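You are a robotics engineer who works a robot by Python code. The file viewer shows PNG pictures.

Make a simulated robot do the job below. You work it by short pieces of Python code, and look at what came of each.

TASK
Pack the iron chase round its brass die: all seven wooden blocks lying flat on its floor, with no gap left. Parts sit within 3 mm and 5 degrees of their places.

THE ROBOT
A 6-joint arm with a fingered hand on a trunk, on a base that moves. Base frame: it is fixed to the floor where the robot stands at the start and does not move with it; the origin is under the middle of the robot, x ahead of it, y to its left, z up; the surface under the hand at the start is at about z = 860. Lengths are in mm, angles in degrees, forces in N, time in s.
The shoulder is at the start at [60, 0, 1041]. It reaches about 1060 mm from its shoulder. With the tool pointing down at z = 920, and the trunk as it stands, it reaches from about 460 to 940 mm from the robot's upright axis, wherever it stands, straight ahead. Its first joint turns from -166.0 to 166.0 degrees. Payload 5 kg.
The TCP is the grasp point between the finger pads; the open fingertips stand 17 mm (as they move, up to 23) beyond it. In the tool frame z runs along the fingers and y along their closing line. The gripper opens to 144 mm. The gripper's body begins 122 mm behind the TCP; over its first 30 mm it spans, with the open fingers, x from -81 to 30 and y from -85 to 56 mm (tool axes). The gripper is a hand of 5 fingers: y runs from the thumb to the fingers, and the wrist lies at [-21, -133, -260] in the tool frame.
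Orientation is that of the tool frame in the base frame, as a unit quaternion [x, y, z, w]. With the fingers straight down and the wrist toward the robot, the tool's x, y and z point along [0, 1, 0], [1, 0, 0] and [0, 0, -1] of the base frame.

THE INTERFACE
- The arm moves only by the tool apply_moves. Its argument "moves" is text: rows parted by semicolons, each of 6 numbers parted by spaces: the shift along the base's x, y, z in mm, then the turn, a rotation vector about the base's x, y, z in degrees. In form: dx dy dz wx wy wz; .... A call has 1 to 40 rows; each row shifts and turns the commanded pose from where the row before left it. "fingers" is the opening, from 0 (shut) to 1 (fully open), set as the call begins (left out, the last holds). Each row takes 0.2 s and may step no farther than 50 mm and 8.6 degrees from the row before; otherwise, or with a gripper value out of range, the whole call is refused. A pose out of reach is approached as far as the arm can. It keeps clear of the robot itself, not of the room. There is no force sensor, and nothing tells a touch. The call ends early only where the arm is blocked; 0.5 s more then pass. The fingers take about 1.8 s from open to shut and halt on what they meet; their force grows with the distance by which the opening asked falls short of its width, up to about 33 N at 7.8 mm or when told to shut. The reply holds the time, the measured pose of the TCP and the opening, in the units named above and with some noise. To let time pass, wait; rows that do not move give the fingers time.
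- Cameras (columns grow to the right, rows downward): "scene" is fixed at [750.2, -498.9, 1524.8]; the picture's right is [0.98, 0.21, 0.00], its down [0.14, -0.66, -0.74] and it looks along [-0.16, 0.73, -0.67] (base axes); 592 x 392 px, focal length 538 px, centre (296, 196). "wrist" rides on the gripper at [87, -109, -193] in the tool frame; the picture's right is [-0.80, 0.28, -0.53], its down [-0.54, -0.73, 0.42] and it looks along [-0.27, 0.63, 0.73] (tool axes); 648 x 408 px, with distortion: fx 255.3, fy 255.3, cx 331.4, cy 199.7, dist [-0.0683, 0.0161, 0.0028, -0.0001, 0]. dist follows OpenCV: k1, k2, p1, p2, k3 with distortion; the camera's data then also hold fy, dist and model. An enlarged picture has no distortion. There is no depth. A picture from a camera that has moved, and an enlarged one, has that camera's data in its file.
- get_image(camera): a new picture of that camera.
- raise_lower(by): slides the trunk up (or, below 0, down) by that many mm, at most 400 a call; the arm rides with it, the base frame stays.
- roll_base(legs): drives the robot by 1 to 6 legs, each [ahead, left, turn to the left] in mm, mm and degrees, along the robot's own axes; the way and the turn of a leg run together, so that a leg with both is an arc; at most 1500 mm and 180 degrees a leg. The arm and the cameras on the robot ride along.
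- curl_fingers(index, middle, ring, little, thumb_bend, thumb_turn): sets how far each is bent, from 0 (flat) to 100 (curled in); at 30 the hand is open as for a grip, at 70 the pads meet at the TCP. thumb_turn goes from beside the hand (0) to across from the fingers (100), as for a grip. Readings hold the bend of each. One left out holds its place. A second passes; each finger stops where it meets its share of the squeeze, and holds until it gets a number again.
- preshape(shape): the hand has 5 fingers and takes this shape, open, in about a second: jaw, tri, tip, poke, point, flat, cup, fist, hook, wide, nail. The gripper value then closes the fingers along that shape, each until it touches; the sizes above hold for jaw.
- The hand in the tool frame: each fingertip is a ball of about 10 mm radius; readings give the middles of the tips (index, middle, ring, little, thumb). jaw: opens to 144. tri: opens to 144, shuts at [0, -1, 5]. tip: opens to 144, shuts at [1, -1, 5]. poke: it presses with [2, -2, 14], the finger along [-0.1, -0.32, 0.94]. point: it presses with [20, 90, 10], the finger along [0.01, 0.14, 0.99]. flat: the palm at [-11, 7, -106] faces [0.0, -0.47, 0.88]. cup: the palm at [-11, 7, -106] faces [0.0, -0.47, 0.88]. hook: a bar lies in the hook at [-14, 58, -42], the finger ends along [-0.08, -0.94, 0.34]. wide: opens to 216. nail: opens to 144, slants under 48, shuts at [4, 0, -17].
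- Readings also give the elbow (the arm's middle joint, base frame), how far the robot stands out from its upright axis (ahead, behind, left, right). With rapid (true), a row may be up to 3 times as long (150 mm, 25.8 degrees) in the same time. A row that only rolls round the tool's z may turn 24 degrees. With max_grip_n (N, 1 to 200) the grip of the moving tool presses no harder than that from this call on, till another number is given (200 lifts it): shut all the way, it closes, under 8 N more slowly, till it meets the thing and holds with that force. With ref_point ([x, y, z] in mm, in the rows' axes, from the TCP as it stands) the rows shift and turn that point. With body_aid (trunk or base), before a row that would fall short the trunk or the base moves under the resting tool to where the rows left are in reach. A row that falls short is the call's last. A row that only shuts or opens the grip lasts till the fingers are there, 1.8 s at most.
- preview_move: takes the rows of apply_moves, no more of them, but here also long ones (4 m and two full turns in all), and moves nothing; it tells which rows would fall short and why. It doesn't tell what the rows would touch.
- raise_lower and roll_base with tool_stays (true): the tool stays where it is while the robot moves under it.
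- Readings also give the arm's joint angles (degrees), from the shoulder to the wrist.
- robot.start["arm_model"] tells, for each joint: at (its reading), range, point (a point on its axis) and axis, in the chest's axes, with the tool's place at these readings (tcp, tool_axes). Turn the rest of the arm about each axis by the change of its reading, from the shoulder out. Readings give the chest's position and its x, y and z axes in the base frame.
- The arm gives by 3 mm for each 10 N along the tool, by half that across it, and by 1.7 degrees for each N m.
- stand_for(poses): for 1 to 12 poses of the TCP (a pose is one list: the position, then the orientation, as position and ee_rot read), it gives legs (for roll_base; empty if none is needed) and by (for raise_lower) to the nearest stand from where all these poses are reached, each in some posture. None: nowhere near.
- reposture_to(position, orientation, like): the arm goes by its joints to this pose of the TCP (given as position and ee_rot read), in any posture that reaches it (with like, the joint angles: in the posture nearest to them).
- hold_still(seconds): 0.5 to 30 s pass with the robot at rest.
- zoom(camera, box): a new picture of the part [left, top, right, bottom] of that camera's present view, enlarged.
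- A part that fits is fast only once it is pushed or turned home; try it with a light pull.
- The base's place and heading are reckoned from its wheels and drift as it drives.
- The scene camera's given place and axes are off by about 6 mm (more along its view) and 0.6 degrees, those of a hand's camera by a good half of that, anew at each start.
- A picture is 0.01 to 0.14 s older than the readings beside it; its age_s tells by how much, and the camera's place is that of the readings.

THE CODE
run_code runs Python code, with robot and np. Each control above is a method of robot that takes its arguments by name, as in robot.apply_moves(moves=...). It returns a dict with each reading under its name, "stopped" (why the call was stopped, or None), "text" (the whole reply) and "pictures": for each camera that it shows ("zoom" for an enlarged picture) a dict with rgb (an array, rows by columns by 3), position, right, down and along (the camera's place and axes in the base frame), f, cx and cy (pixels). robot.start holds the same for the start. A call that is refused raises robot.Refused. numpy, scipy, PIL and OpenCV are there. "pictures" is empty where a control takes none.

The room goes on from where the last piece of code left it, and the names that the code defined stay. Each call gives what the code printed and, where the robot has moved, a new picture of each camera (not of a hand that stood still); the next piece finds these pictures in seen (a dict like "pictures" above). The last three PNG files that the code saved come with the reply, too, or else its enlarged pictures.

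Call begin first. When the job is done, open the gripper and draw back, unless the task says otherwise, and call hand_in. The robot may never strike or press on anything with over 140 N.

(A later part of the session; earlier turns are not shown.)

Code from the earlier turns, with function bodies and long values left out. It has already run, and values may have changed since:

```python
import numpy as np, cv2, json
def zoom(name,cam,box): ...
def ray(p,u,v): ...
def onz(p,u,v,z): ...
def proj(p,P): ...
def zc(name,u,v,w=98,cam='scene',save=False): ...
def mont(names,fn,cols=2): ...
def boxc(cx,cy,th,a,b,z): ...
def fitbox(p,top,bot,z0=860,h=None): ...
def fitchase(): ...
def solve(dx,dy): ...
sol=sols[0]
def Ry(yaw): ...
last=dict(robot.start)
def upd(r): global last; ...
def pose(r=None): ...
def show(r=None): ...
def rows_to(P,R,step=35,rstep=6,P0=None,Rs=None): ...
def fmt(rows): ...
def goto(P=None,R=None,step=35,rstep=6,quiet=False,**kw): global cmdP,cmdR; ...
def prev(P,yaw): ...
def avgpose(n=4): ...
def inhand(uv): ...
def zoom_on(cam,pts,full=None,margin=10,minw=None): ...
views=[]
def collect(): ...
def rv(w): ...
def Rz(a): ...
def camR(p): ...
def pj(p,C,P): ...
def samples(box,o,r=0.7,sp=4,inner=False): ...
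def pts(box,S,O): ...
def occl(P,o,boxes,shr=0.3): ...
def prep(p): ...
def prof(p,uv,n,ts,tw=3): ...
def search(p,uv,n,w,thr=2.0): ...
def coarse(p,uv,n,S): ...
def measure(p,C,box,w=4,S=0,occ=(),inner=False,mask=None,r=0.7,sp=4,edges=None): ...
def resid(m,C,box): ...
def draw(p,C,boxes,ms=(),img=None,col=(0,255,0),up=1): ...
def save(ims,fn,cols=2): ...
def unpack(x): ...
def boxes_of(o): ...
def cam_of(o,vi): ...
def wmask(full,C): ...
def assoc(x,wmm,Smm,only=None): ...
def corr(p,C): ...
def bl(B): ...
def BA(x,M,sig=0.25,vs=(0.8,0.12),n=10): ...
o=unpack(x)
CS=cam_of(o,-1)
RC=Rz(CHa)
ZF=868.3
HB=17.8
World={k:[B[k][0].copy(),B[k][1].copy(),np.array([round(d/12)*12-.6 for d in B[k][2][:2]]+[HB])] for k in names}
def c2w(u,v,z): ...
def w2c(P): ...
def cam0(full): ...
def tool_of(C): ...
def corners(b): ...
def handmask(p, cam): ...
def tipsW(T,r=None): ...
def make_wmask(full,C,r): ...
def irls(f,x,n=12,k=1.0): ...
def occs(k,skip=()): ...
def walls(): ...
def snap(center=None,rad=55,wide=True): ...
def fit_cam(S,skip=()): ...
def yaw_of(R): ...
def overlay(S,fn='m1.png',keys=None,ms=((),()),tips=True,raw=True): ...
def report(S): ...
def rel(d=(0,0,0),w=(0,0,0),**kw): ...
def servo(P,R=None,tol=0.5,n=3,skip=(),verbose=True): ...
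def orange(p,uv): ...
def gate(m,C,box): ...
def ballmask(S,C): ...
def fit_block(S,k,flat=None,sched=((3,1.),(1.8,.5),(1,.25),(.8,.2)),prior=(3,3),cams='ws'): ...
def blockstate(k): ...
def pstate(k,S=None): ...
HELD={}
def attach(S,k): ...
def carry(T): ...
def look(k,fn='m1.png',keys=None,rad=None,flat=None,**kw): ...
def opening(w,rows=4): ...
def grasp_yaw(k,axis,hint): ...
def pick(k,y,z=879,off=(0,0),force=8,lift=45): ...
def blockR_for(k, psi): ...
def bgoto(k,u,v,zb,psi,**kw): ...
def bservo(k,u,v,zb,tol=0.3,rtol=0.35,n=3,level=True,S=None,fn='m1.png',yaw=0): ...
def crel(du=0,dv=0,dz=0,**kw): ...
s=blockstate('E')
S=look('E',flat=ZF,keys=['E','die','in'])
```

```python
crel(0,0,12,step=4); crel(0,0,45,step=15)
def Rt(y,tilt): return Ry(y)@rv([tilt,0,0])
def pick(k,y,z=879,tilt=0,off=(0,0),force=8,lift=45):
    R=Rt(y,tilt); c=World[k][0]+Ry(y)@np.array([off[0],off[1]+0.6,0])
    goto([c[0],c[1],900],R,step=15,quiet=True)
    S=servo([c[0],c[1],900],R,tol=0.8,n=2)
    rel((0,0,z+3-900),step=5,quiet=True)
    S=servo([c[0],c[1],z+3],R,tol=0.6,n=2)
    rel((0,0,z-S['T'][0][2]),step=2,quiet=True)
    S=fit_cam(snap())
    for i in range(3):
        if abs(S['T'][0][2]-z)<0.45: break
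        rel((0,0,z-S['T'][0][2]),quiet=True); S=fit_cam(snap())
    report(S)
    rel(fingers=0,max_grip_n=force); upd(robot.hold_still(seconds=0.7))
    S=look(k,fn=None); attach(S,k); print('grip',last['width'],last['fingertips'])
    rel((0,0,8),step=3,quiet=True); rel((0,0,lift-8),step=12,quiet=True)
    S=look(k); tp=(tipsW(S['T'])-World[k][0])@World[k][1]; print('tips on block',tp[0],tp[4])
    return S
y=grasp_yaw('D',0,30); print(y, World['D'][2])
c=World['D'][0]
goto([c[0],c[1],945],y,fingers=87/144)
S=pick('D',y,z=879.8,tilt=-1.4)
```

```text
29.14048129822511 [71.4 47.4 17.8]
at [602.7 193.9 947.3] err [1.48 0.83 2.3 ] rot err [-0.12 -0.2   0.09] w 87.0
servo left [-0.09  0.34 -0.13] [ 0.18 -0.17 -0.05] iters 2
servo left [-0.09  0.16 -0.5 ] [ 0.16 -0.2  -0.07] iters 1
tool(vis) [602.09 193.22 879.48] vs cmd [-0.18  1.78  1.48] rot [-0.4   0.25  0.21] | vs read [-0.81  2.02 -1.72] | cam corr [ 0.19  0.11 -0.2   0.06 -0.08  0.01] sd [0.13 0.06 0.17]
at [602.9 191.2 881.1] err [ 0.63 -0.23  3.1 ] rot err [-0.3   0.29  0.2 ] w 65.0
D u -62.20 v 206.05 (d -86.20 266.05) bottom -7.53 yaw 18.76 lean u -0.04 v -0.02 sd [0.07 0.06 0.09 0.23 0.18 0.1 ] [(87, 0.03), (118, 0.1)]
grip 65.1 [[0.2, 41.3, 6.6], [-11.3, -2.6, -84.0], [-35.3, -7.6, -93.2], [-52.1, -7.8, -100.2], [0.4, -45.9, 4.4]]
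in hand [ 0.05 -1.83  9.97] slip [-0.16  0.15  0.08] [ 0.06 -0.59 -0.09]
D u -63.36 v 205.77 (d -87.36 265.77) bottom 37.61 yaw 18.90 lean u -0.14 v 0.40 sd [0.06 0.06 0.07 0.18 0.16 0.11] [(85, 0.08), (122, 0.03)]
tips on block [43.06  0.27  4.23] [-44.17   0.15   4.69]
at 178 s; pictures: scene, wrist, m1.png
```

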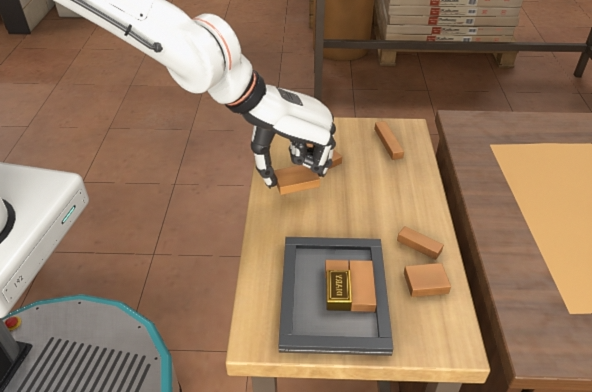

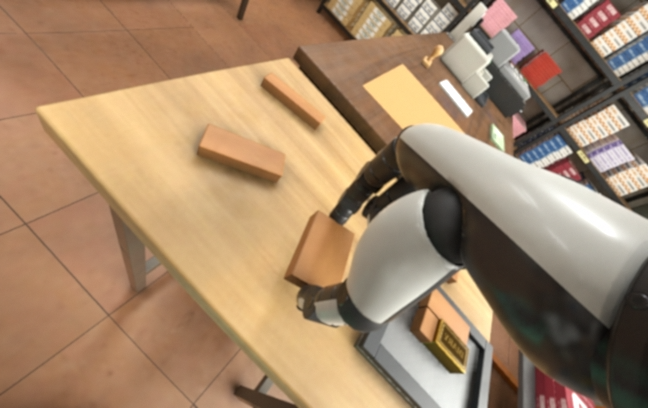

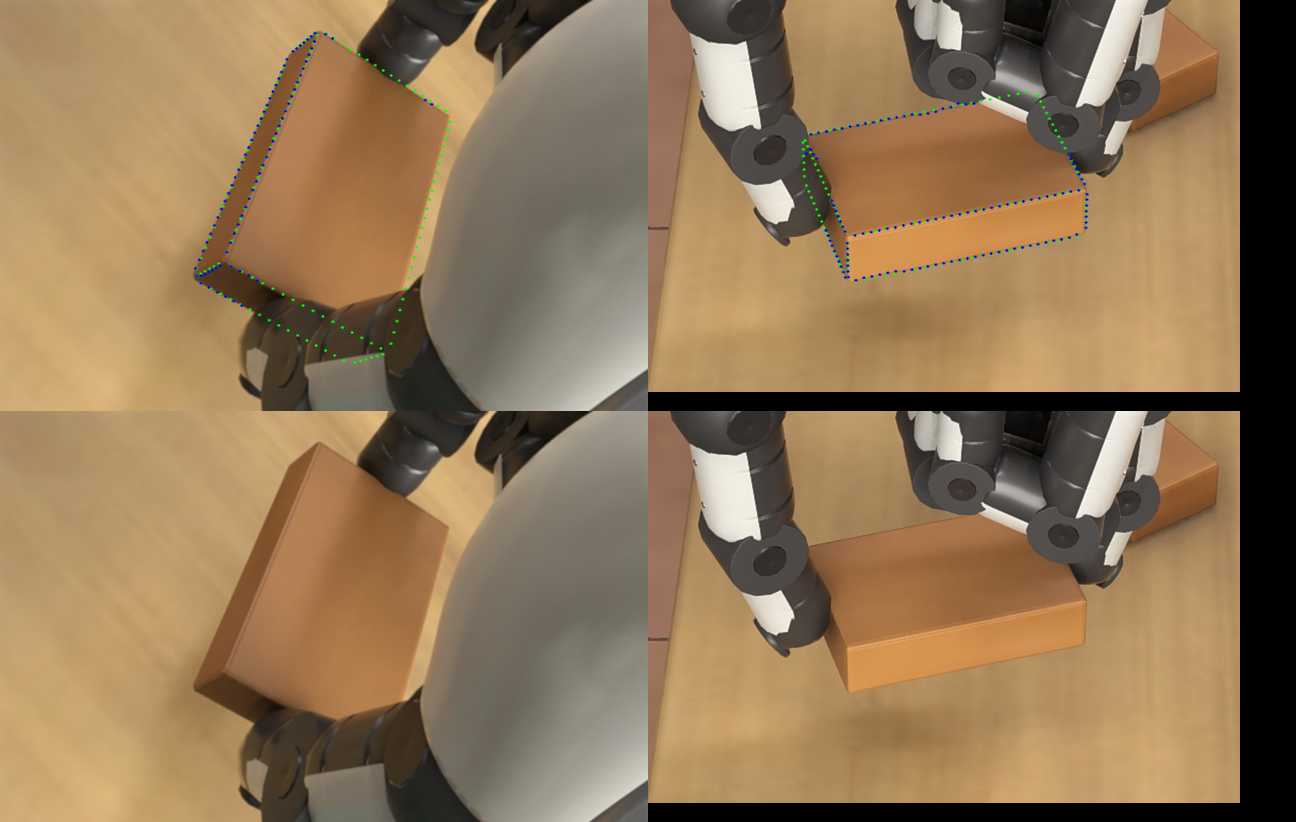

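```python
LEAN=[0,0]
_blockR=blockR_for
def blockR_for(k,psi):
    return RC@rv([-LEAN[1],LEAN[0],0])@RC.T@_blockR(k,psi)
def bgoto(k,u,v,zb,psi,**kw):
    Rb=blockR_for(k,psi); Rtl=Rb@HELD[k][1].T; P=c2w(u,v,ZF+zb+HB/2)-Rtl@HELD[k][0]
    ext=np.abs(RC.T@_blockR(k,psi))@World[k][2]; assert np.allclose(np.round(ext[:2]/12),sol[k][2:]),ext
    return goto(P,Rtl,**kw)
rel((0,0,20),quiet=True)
LEAN[:]=[-5,0]
bgoto('D',22.5,-63,55,10)
bgoto('D',22.5,-63,32,10,step=8)
S=bservo('D',22.5,-63,32,tol=.8,rtol=.3,fn=None)
crel(0,0,-15,step=4)
S=bservo('D',22.5,-62.3,16,tol=.7,rtol=.25,fn=None)
overlay(S,keys=['D','E','die','in'],ms=S['bm'],tips=True); report(S)
```

```text
at [730.7 -55.9 946. ] err [-1.15  1.6   3.69] rot err [ 0.03 -0.   -0.11] w 64.8
at [731.1 -55.1 921.2] err [-0.75  2.4   1.89] rot err [ 0.02  0.   -0.03] w 64.8
in hand [ 0.39 -1.39 10.89] slip [0.34 0.44 0.92] [0.13 0.38 0.32]
D u 22.96 v -60.44 (d -1.04 -0.44) bottom 32.34 yaw -0.31 lean u -4.90 v -0.19 sd [0.08 0.05 0.09 0.24 0.21 0.1 ] [(87, 0.07), (79, 0.07)]
in hand [ 0.42 -1.44 10.77] slip [ 0.03 -0.05 -0.12] [0.01 0.   0.02]
D u 23.03 v -63.53 (d -0.97 -3.53) bottom 32.34 yaw -0.32 lean u -4.85 v -0.25 sd [0.08 0.05 0.09 0.24 0.22 0.1 ] [(85, 0.07), (78, 0.07)]
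in hand [ 0.35 -1.45 10.82] slip [-0.08 -0.01  0.05] [ 0.01  0.17 -0.15]
D u 22.24 v -63.34 (d -1.76 -3.34) bottom 17.63 yaw 0.32 lean u -4.80 v -0.45 sd [0.08 0.06 0.09 0.26 0.23 0.11] [(85, 0.07), (72, 0.1)]
in hand [ 0.31 -1.37 10.83] slip [-0.04  0.07  0.01] [ 0.06 -0.19 -0.06]
D u 22.49 v -63.17 (d -1.51 -3.17) bottom 14.74 yaw -0.11 lean u -5.17 v 0.26 sd [0.08 0.07 0.09 0.28 0.23 0.11] [(73, 0.06), (74, 0.08)]
in hand [ 0.25 -1.3  10.88] slip [-0.06  0.07  0.05] [-0.04 -0.13 -0.07]
D u 22.44 v -62.36 (d -1.56 -2.36) bottom 17.18 yaw -0.03 lean u -5.21 v 0.42 sd [0.07 0.07 0.09 0.28 0.23 0.11] [(78, 0.08), (76, 0.07)]
in hand [ 0.07 -1.29 10.86] slip [-0.18  0.01 -0.02] [ 0.03  0.01 -0.19]
D u 22.10 v -62.28 (d -1.90 -2.28) bottom 16.11 yaw 0.10 lean u -4.61 v -0.06 sd [0.08 0.07 0.09 0.28 0.24 0.11] [(74, 0.06), (73, 0.07)]
tool(vis) [730.74 -56.96 904.24] vs cmd [-1.1   1.15  1.83] rot [-0.22  0.07 -0.18] | vs read [-1.46 -0.06 -0.36] | cam corr [-0.42  0.56  0.27 -0.07 -0.1  -0.07] sd [0.06 0.06 0.14]
at 189 s; pictures: scene, wrist, m1.png
```

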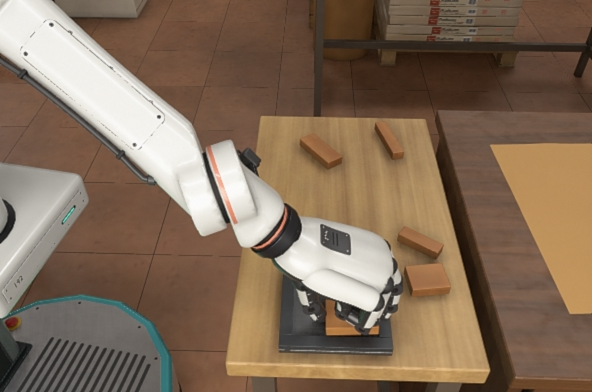

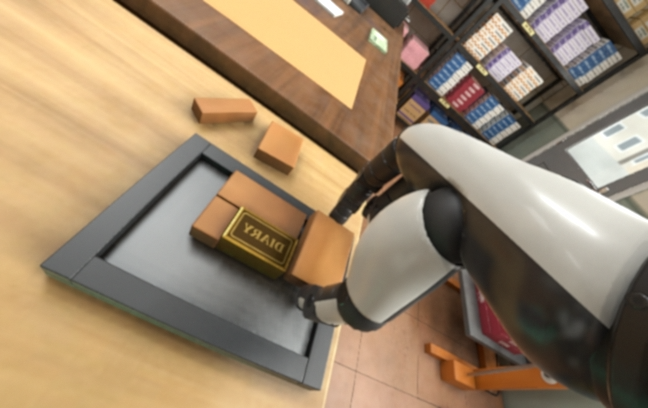

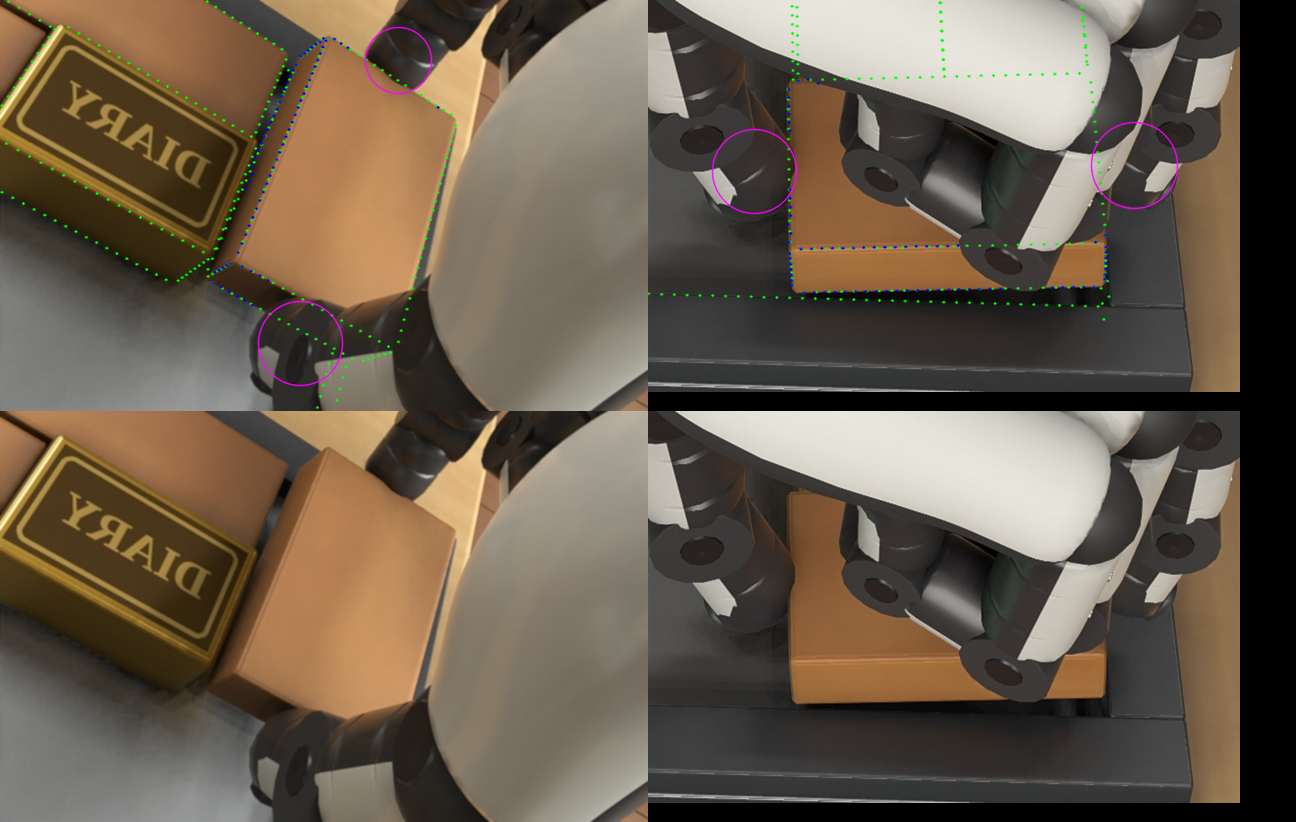

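```python
s=blockstate('D'); crel(22.3-s['u'],-59.8-s['v'],14.5-s['zb'],step=1,w=(0,0,-0.2))
S=look('D',prior=(.7,1),keys=['D','E','die','in']); report(S)
```

```text
in hand [ 0.1  -1.3  10.78] slip [ 0.03 -0.01 -0.08] [ 0.   -0.22  0.04]
D u 23.00 v -60.99 (d -1.00 -0.99) bottom 13.73 yaw 0.08 lean u -4.59 v 0.10 sd [0.08 0.08 0.1  0.29 0.23 0.12] [(64, 0.05), (74, 0.06)]
tool(vis) [731.42 -55.57 901.79] vs cmd [-0.17  0.06  0.98] rot [-0.17  0.09  0.06] | vs read [-1.48 -1.27 -0.11] | cam corr [-0.57  0.46  0.39 -0.15 -0.09 -0.02] sd [0.06 0.06 0.13]
at 190 s; pictures: scene, wrist, m1.png
```

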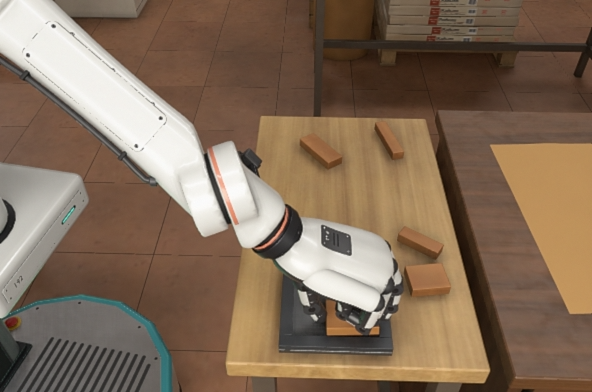

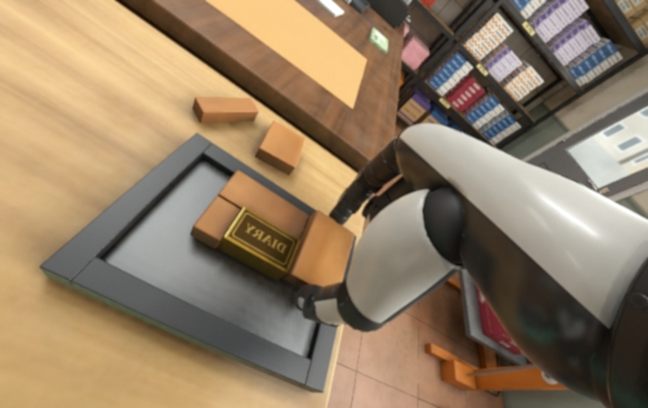

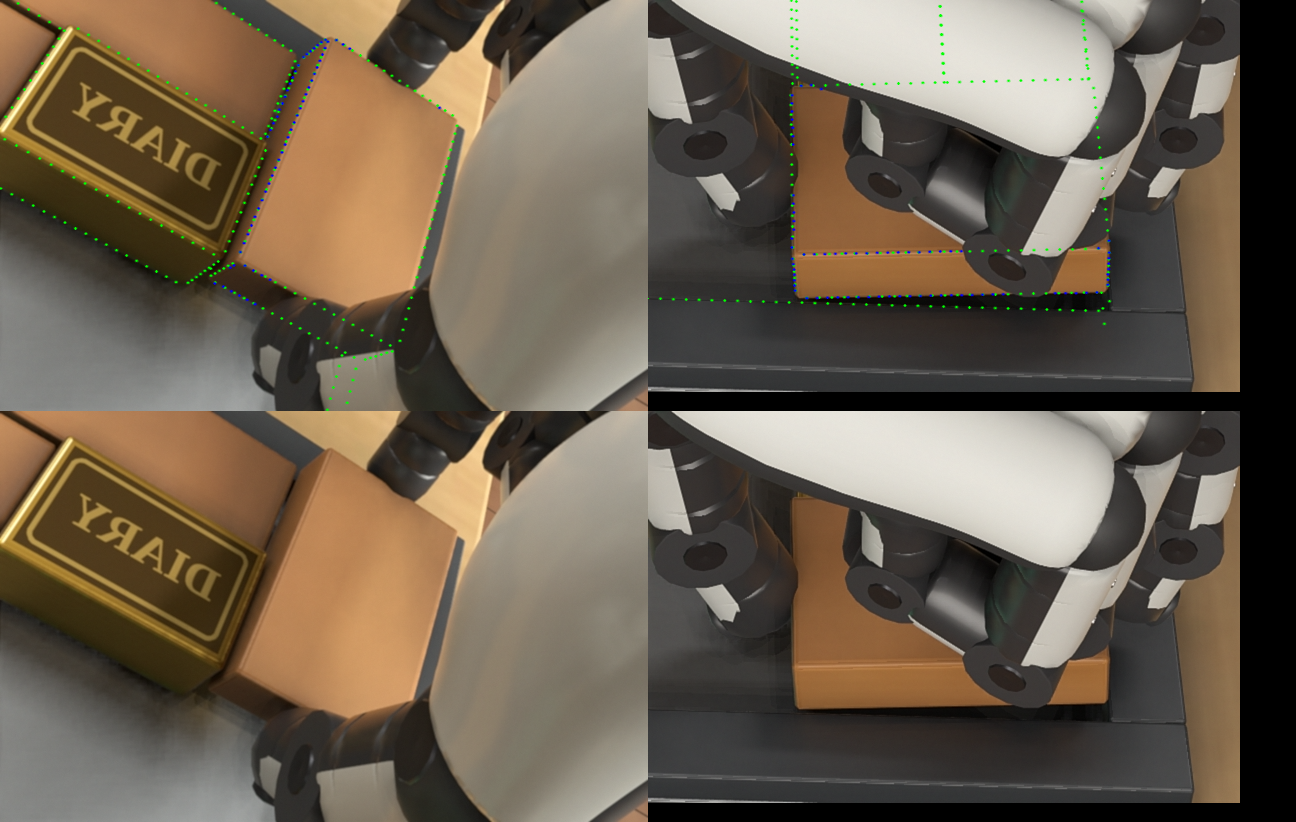

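```python
for i in range(3):
    s=blockstate('D')
    if s['v']>-60.15: break
    crel(22.5-s['u'],-59.6-s['v'],0,step=1)
    S=look('D',prior=(.7,1),fn=None)
s=blockstate('D')
if s['v']>-60.3:
    crel(0,0.2,-5,step=1.2); S=look('D',prior=(.7,1),fn=None)
overlay(S,keys=['D','E','die','in'],ms=S['bm'],tips=False); report(S)
```

```text
in hand [-0.39 -1.2  10.88] slip [-0.5  0.1  0.1] [-0.   -0.69 -0.15]
D u 22.96 v -59.74 (d -1.04 0.26) bottom 13.69 yaw 0.19 lean u -4.62 v 0.87 sd [0.08 0.09 0.1  0.31 0.24 0.13] [(62, 0.08), (74, 0.07)]
in hand [-0.19 -1.14 10.8 ] slip [ 0.2   0.06 -0.08] [0.01 0.09 0.08]
D u 22.09 v -59.90 (d -1.91 0.10) bottom 9.21 yaw 0.11 lean u -4.60 v 0.75 sd [0.08 0.1  0.1  0.34 0.27 0.13] [(50, 0.05), (71, 0.04)]
tool(vis) [730.11 -54.39 897.27] vs cmd [-0.7  -0.24  1.46] rot [-0.21  0.07  0.03] | vs read [-0.79 -1.39 -0.13] | cam corr [-0.12 -0.13 -0.43 -0.14 -0.09 -0.01] sd [0.06 0.06 0.13]
at 193 s; pictures: scene, wrist, m1.png
```

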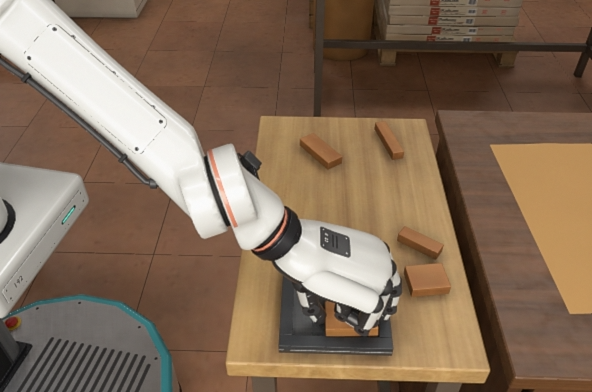

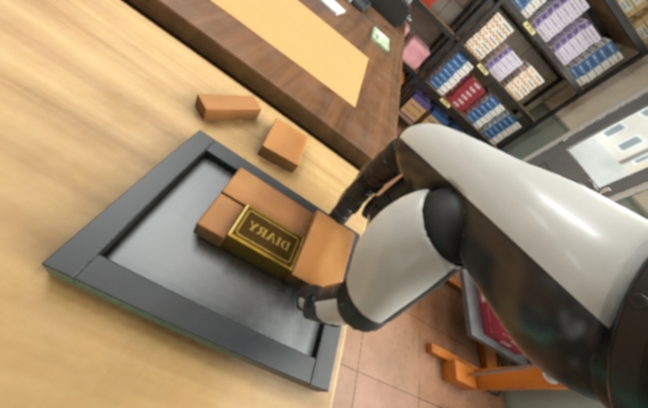

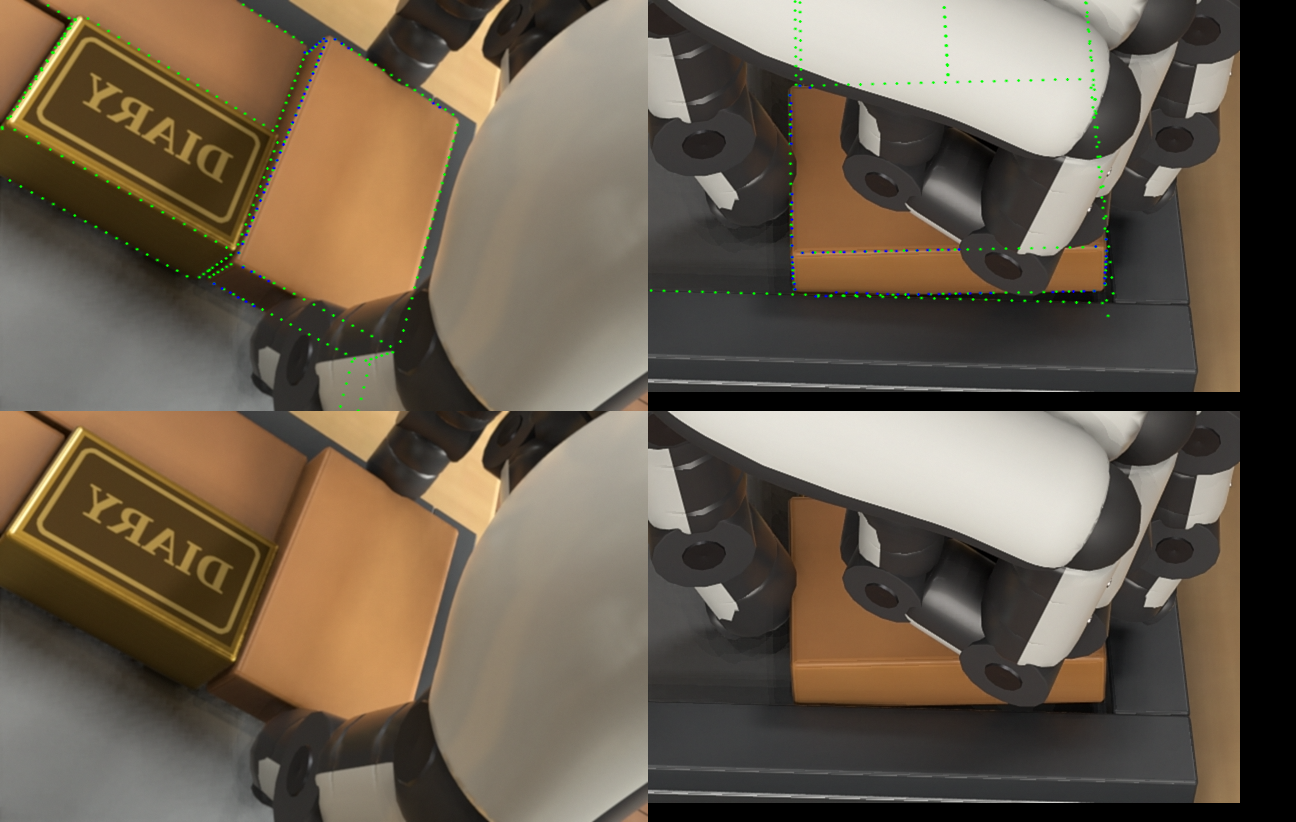

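```python
s=blockstate('D'); crel(0,0,4.8-s['zb'],step=1.2); S=look('D',prior=(.7,1),fn=None)
s=blockstate('D'); crel(23.4-s['u'],0,4.0-s['zb'],step=1); S=look('D',prior=(.7,1),fn=None)
overlay(S,keys=['D','E','die','in'],ms=S['bm'],tips=True); report(S); print([w2c(t)-[0,0,ZF] for t in tipsW(S['T'])[[0,4]]])
```

```text
in hand [-0.1  -1.05 11.01] slip [0.09 0.09 0.21] [-0.39 -0.18  0.29]
D u 22.10 v -60.06 (d -1.90 -0.06) bottom 3.51 yaw -0.19 lean u -4.99 v 0.92 sd [0.11 0.17 0.18 0.49 0.37 0.23] [(30, 0.08), (43, 0.06)]
in hand [-0.29 -1.06 10.97] slip [-0.19 -0.01 -0.03] [-0.02 -0.29 -0.04]
D u 23.54 v -59.96 (d -0.46 0.04) bottom 4.14 yaw -0.13 lean u -5.01 v 1.21 sd [0.1  0.15 0.16 0.42 0.34 0.21] [(31, 0.1), (47, 0.07)]
tool(vis) [731.44 -54.11 892.37] vs cmd [-0.65 -0.19  0.48] rot [-0.21  0.07  0.05] | vs read [-0.56  0.09  0.57] | cam corr [ 0.12  1.26  0.64 -0.1  -0.1  -0.  ] sd [0.06 0.06 0.13]
[array([ 66.66, -60.25,  22.45]), array([-20.89, -59.86,  15.41])]
at 196 s; pictures: scene, wrist, m1.png
```

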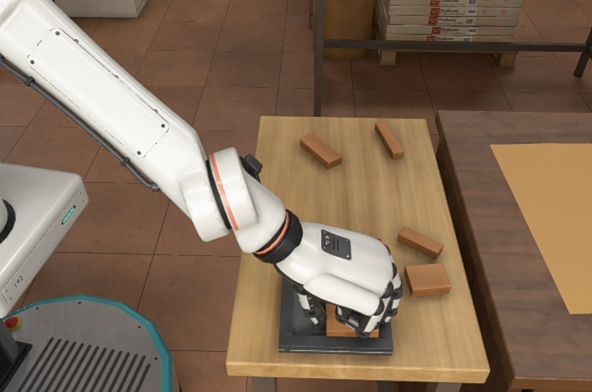

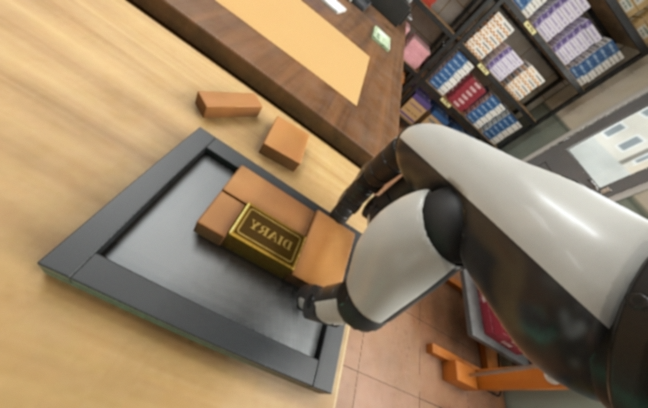

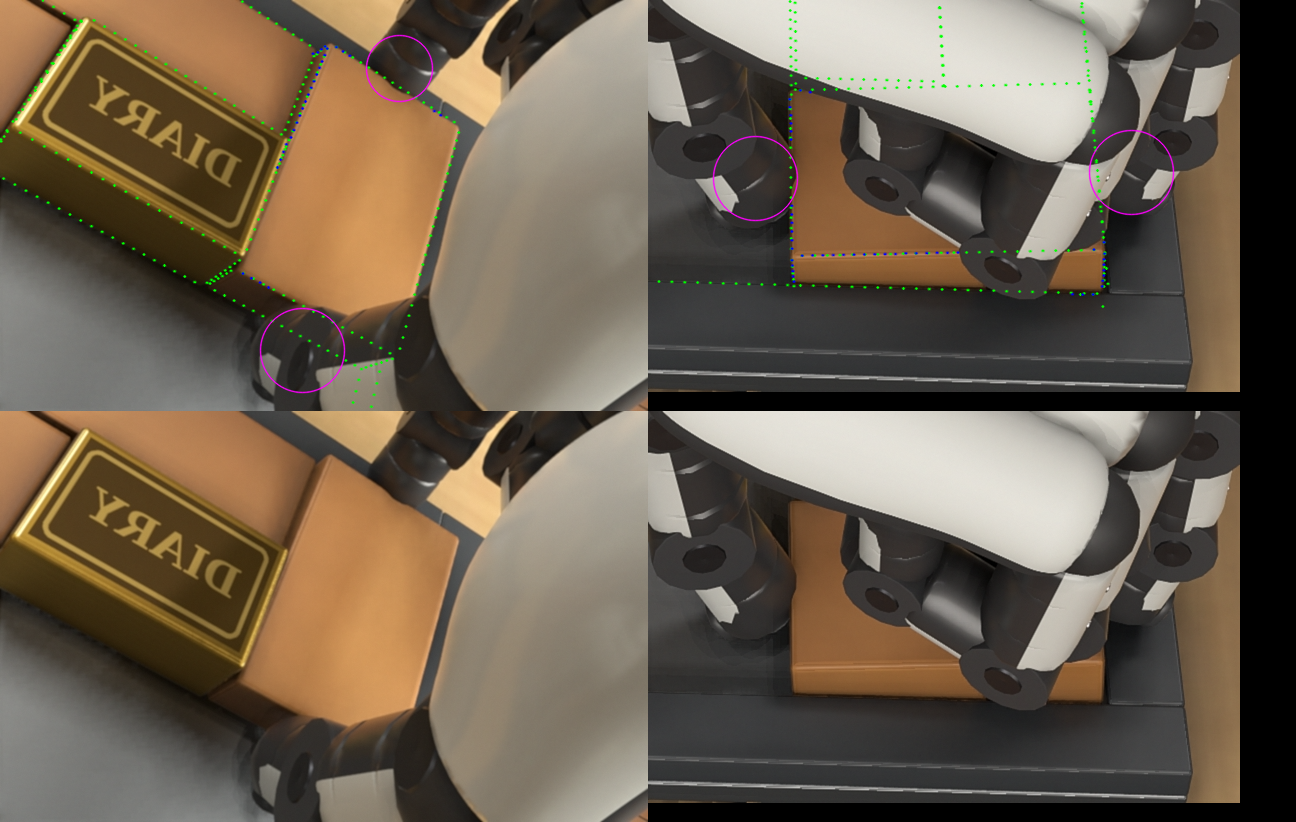

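```python
crel(0,0,-0.7)
opening(80); HELD.clear()
crel(0,0,12,step=4); crel(0,0,45,step=15)
def flatset(k,u,v):
    R=World[k][1]; a=np.degrees(np.arctan2((RC.T@R)[1,0],(RC.T@R)[0,0])); World[k][0]=c2w(u,v,ZF+HB/2); World[k][1]=RC@Rz(round(a/90)*90)
flatset('D',24,-60)
y=grasp_yaw('G',0,18); print(y, World['G'][2])
c=World['G'][0]
goto([c[0],c[1],945],y,fingers=75/144)
for k in 'CE': S=look(k,flat=ZF,fn=None,cams='s')
S=look('D',flat=ZF,keys=['C','D','E','die','in'],cams='s',rad=75)
```

```text
opening 80.5 [[0.2, 49.9, 6.1], [-11.9, -6.0, -67.0], [0.6, -51.4, 4.3]]
17.949616950026154 [59.4 47.4 17.8]
at [834.1  51.  949.1] err [-0.41 -0.63  4.1 ] rot err [ 0.02  0.41 -0.13] w 74.8
C u 5.75 v 35.26 (d -0.25 -0.74) bottom -0.00 yaw 1.08 lean u 0.00 v 0.00 sd [0.12 0.16 0.05 0.02 0.02 0.62] [(41, 0.14)]
E u 41.67 v 5.85 (d -0.33 -0.15) bottom -0.00 yaw 0.06 lean u -0.00 v 0.00 sd [0.06 0.1  0.05 0.02 0.02 0.14] [(75, 0.04)]
D u 23.45 v -60.18 (d -0.55 -0.18) bottom -0.00 yaw -0.06 lean u -0.00 v -0.00 sd [0.07 0.07 0.05 0.02 0.02 0.15] [(114, 0.06)]
at 203 s; pictures: scene, wrist, m1.png
```

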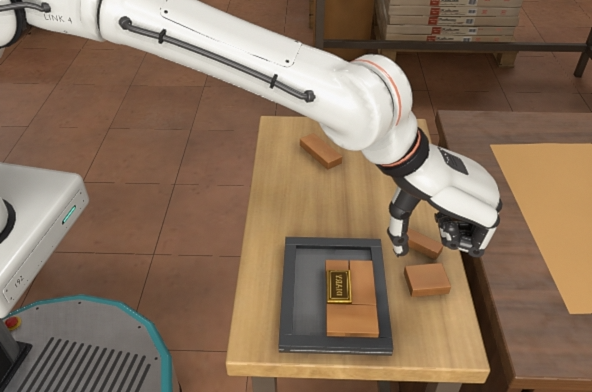

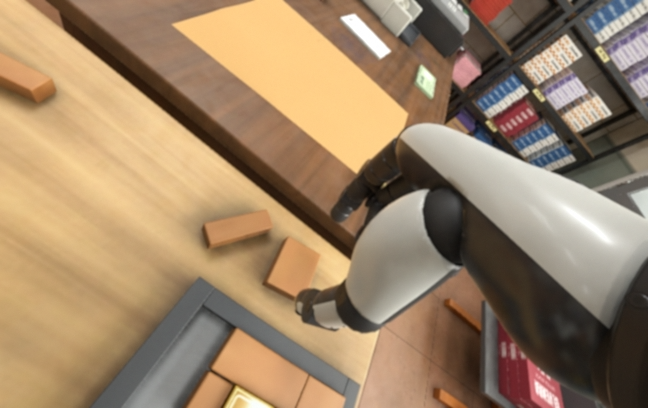

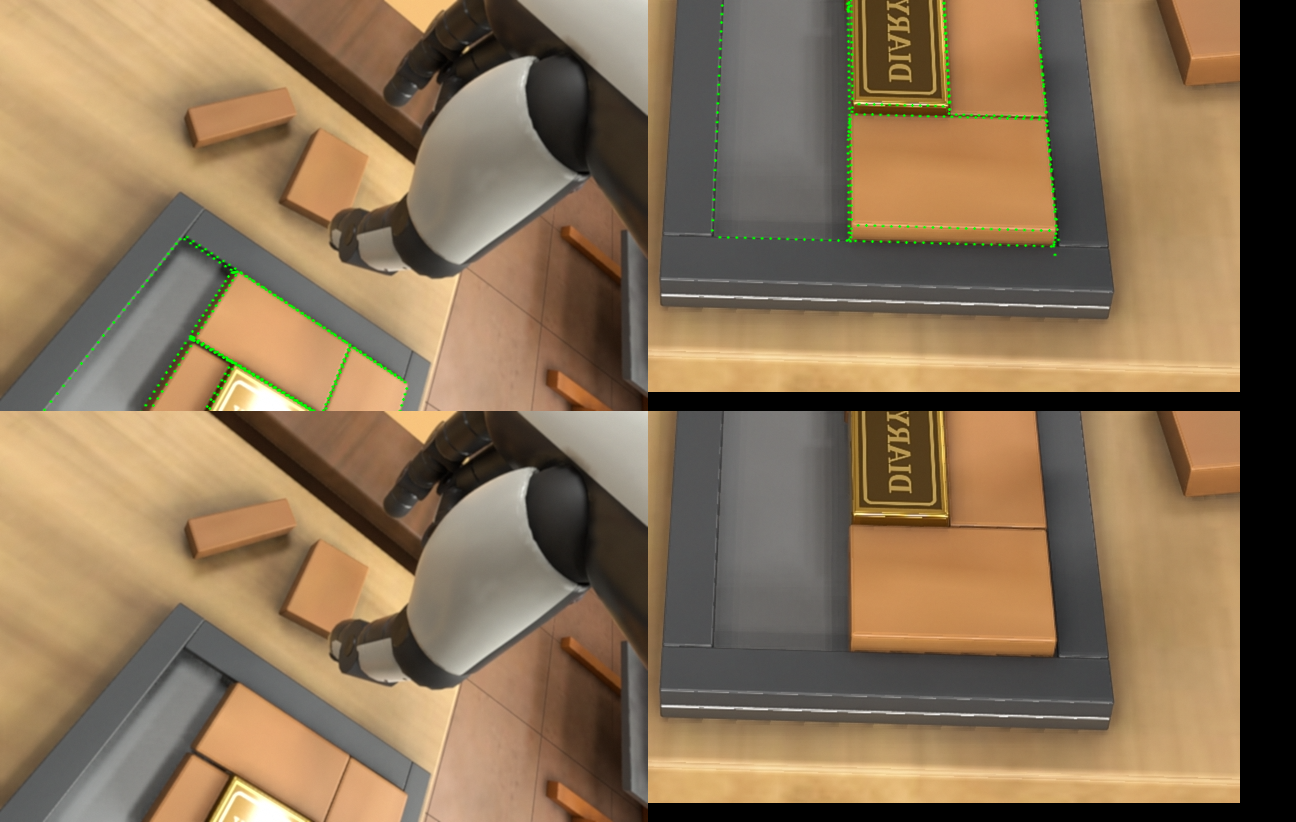

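```python
def tri(a,b):
    (o1,d1),(o2,d2)=a,b; t=np.linalg.lstsq(np.stack([d1,-d2],1),o2-o1,rcond=None)[0]; return o1+d1*t[0],o2+d2*t[1]
sf=corr(robot.start['pictures']['scene'],CS); wf=corr(views[0]['full'],cam_of(o,0))
print(tri((sf['position'],ray(sf,437,111)),(wf['position'],ray(wf,108,24))))
for uv in[(426,119),(489,370),(227,362)]: print(w2c(onz(sf,*uv,860)))
print(w2c(World['G'][0]))
p=zoom_on('scene',corners(World['C']),sf,margin=20); im=draw(p,CS,[World['C']])
save([p['rgb'],im],'m1.png')
```

```text
(array([840.  , 514.64, 878.59]), array([838.86, 513.07, 875.95]))
[209.25 477.45 860.  ]
[ 207.19 -119.02  860.  ]
[-148.19 -118.42  860.  ]
[143.5   26.25 869.  ]
at 203 s; pictures: m1.png
```

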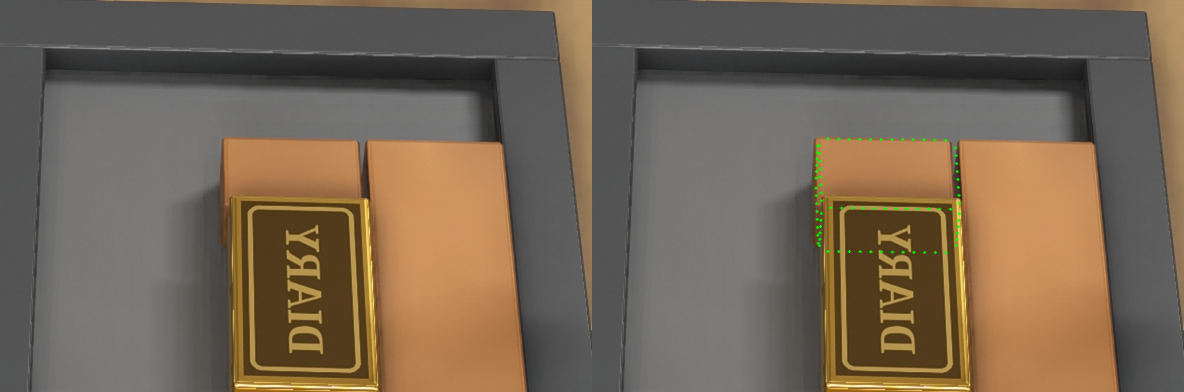

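```python
flatset('C',4.67,35.45); flatset('E',41.85,5.9)
opening(72)
S=pick('G',y,z=879.8,tilt=-1.4)
```

```text
opening 71.4 [[-0.2, 46.0, 6.1], [-12.1, -4.5, -66.7], [-0.1, -47.1, 3.4]]
servo left [-0.05  0.38 -0.32] [0.11 0.22 0.01] iters 1
servo left [-0.21  0.55  0.2 ] [ 0.13  0.21 -0.01] iters 0
tool(vis) [835.52  50.7  879.84] vs cmd [-0.05 -0.37  1.81] rot [-0.28 -0.01 -0.01] | vs read [-0.58 -1.1  -1.36] | cam corr [-0.33 -0.91  0.75 -0.06  0.06  0.02] sd [0.05 0.04 0.13]
at [836.1  52.  881. ] err [0.53 0.93 2.97] rot err [-0.21 -0.05 -0.14] w 53.8
G u 142.26 v 26.34 (d 178.26 80.34) bottom -7.62 yaw 7.98 lean u -0.02 v 0.05 sd [0.07 0.06 0.09 0.25 0.23 0.11] [(73, 0.05), (94, 0.04)]
grip 53.3 [[-0.1, 35.8, 6.5], [-12.3, -3.4, -83.1], [-36.8, -5.6, -92.9], [-52.7, -8.1, -99.1], [0.4, -40.2, 4.3]]
in hand [ 1.22 -2.11 10.26] slip [-0.11  0.07  0.25] [-0.08 -0.44  0.15]
G u 143.77 v 26.19 (d 179.77 80.19) bottom 36.33 yaw 7.81 lean u -0.22 v 0.52 sd [0.07 0.06 0.09 0.23 0.22 0.11] [(79, 0.03), (99, 0.05)]
tips on block [37.81 -1.35  4.7 ] [-38.22  -0.86   4.99]
at 216 s; pictures: scene, wrist, m1.png
```

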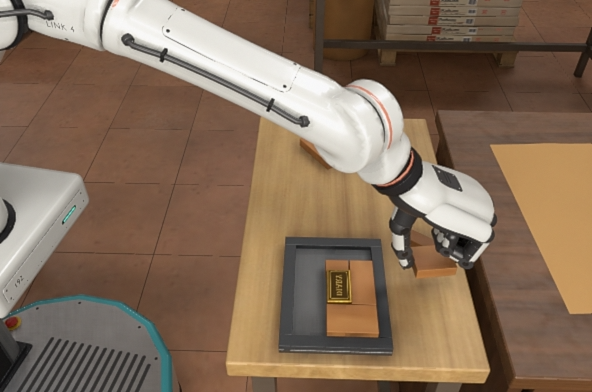

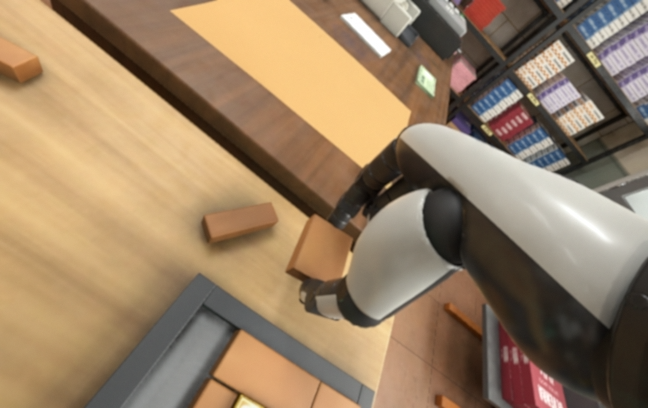

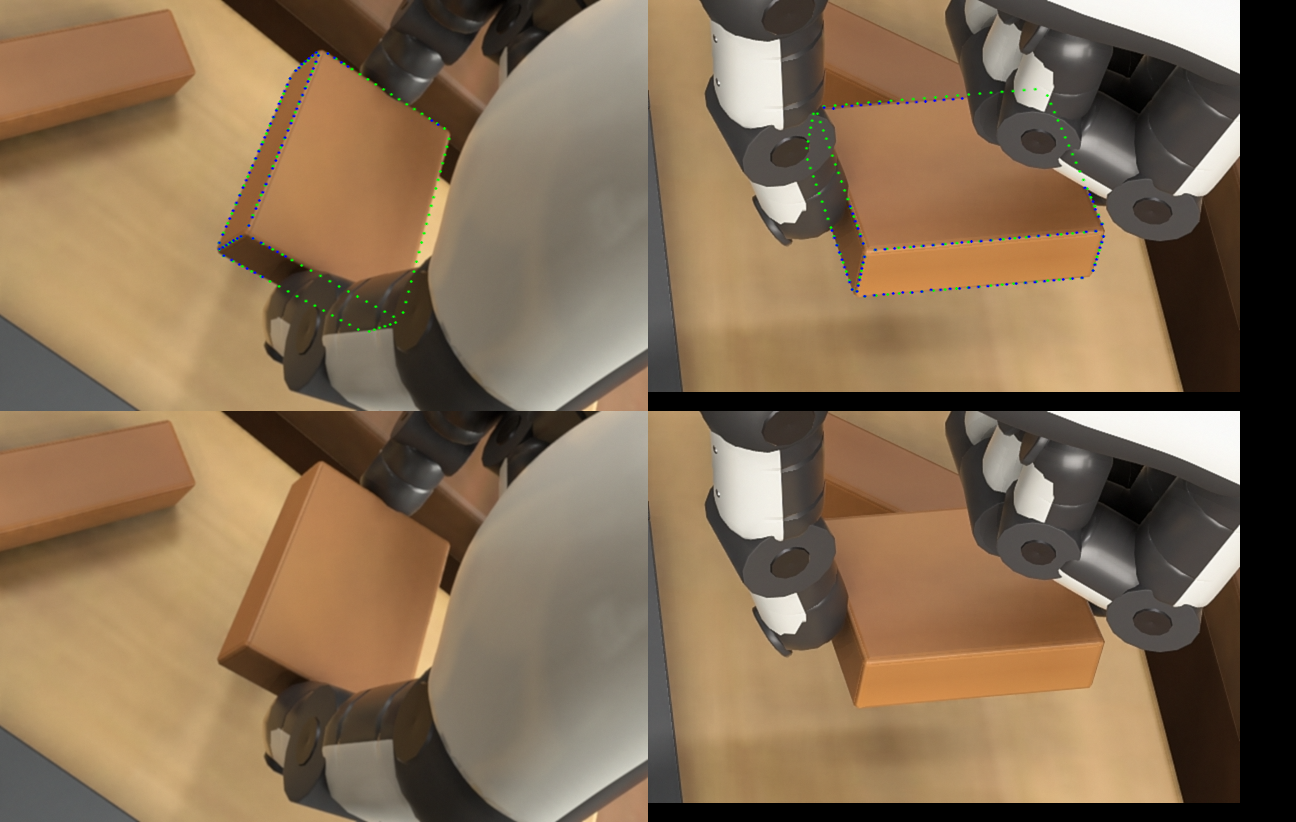

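```python
rel((0,0,20),quiet=True)
LEAN[:]=[0,5.5]
bgoto('G',-39,-52,55,-80)
bgoto('G',-39,-52,32,-80,step=8)
S=bservo('G',-39,-52,32,tol=.8,rtol=.3,fn=None,n=2)
crel(0,0,-15,step=4)
S=bservo('G',-38.3,-52,15.5,tol=.8,rtol=.25,fn=None,n=2)
overlay(S,keys=['G','D','die','in'],ms=S['bm'],tips=False); report(S)
```

```text
at [667.5 -58.8 944.4] err [ 0.02 -0.25  1.77] rot err [-0.02  0.16 -0.14] w 53.1
at [668.2 -58.4 919.5] err [ 0.72  0.15 -0.13] rot err [-0.14  0.27 -0.04] w 53.1
in hand [ 1.33 -2.37  9.98] slip [ 0.11 -0.25 -0.27] [0.09 0.07 0.19]
G u -39.97 v -52.45 (d -3.97 1.55) bottom 33.61 yaw -0.15 lean u 0.29 v 5.37 sd [0.05 0.13 0.12 0.35 0.29 0.12] [(78, 0.06), (62, 0.09)]
in hand [ 1.3  -2.33 10.03] slip [-0.04  0.04  0.05] [ 0.03  0.01 -0.03]
G u -38.69 v -51.11 (d -2.69 2.89) bottom 31.69 yaw -0.17 lean u -0.12 v 5.35 sd [0.05 0.13 0.12 0.34 0.29 0.12] [(78, 0.05), (63, 0.07)]
in hand [ 1.34 -2.37  9.97] slip [ 0.05 -0.04 -0.06] [ 0.04 -0.04 -0.01]
G u -39.58 v -53.41 (d -3.58 0.59) bottom 32.42 yaw 0.18 lean u -0.09 v 5.67 sd [0.05 0.12 0.12 0.33 0.28 0.12] [(79, 0.05), (62, 0.06)]
in hand [ 1.3  -2.29 10.16] slip [-0.04  0.08  0.19] [-0.09  0.02 -0.07]
G u -39.33 v -52.72 (d -3.33 1.28) bottom 17.41 yaw 0.24 lean u -0.06 v 5.82 sd [0.05 0.12 0.12 0.34 0.28 0.13] [(78, 0.03), (62, 0.06)]
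in hand [ 1.3  -2.27 10.19] slip [0.   0.02 0.03] [ 0.09 -0.01 -0.  ]
G u -38.44 v -52.01 (d -2.44 1.99) bottom 15.38 yaw 0.23 lean u 0.00 v 5.27 sd [0.06 0.13 0.13 0.34 0.3  0.14] [(74, 0.04), (61, 0.1)]
tool(vis) [668.01 -58.65 902.96] vs cmd [-1.09 -0.65  1.55] rot [-0.01  0.17  0.21] | vs read [-1.29 -0.05 -0.34] | cam corr [ 0.7  -0.14  0.03 -0.01  0.05  0.01] sd [0.07 0.08 0.13]
at 226 s; pictures: scene, wrist, m1.png
```

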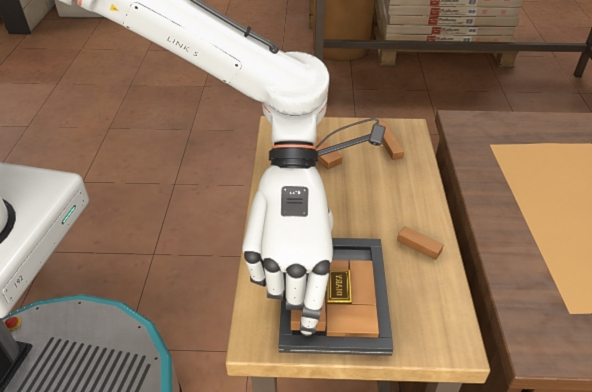

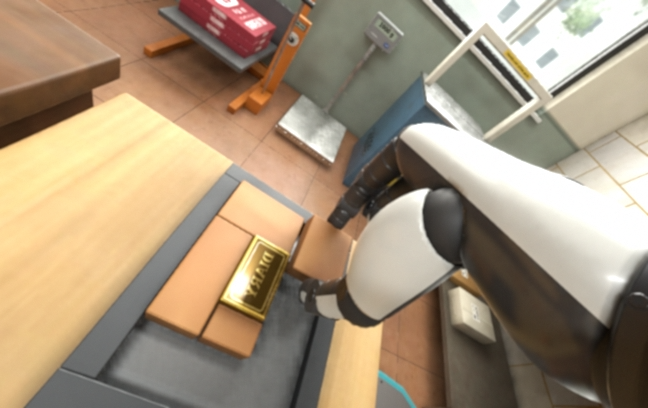

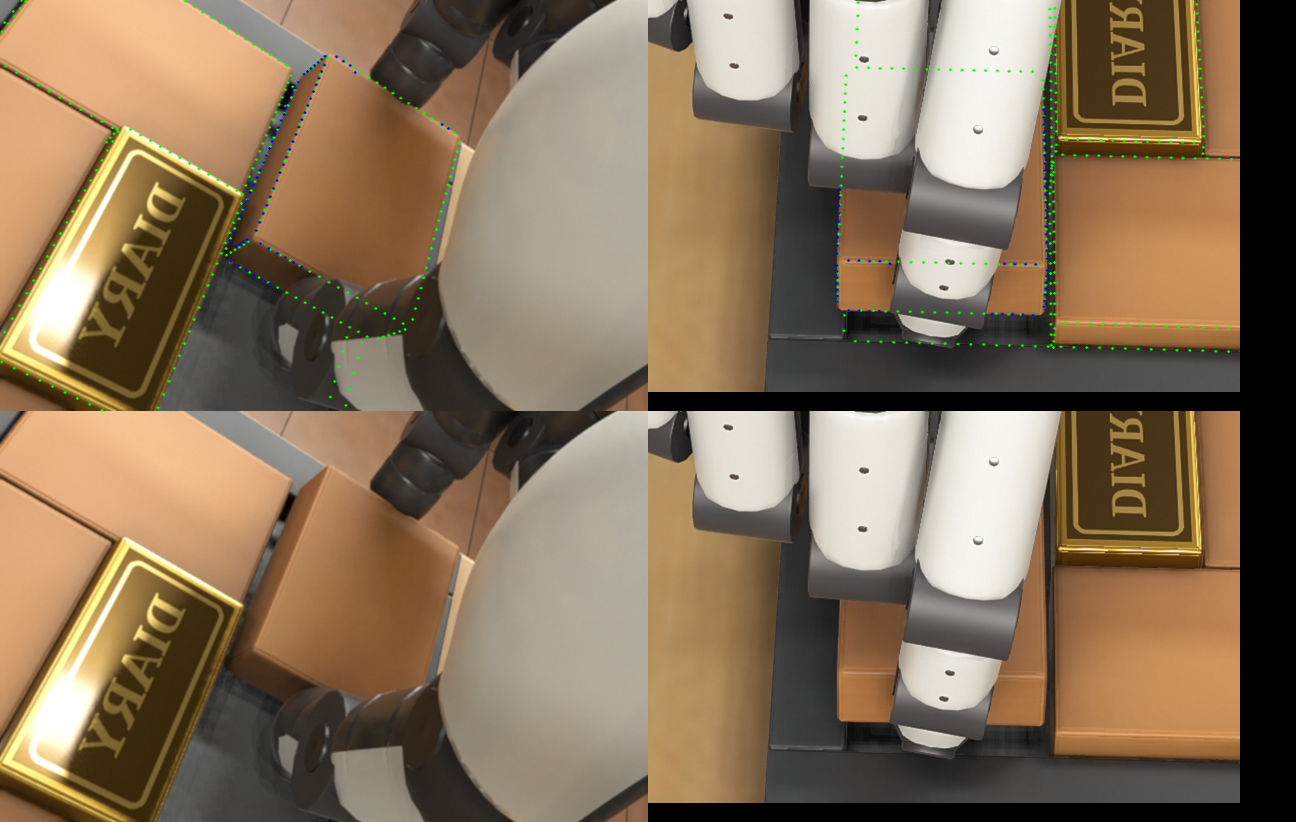

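```python
NS=((1.5,.5),(1,.3),(.7,.2))
for i in range(4):
    s=blockstate('G')
    if s['u']>-36.0: break
    crel(-35.4-s['u'],-52-s['v'],14-s['zb'],step=1,w=(0,0,-s['yaw'] if i==0 else 0))
    S=look('G',prior=(.7,1),fn=None,sched=NS)
s=blockstate('G')
if s['u']>-36.0:
    crel(0.2,0,-5,step=1.2); S=look('G',prior=(.7,1),fn=None,sched=NS)
overlay(S,keys=['G','D','die','in'],ms=S['bm'],tips=False); report(S)
```

```text
in hand [ 1.17 -2.32 10.3 ] slip [-0.13 -0.05  0.1 ] [-0.09  0.07  0.21]
G u -35.73 v -52.11 (d 0.27 1.89) bottom 13.60 yaw -0.46 lean u 0.12 v 5.35 sd [0.09 0.15 0.14 0.37 0.43 0.17] [(46, 0.07), (59, 0.1)]
in hand [ 1.22 -2.26 10.23] slip [ 0.04  0.06 -0.07] [ 0.03 -0.18 -0.26]
G u -35.80 v -51.40 (d 0.20 2.60) bottom 8.51 yaw -0.26 lean u 0.28 v 5.24 sd [0.09 0.13 0.14 0.34 0.4  0.17] [(44, 0.05), (59, 0.11)]
tool(vis) [670.59 -57.56 896.13] vs cmd [-1.69 -0.14  1.09] rot [ 0.07  0.3  -0.12] | vs read [-1.11 -0.56  0.93] | cam corr [ 0.05 -0.6   0.02  0.01 -0.09 -0.07] sd [0.08 0.08 0.14]
at 229 s; pictures: scene, wrist, m1.png
```

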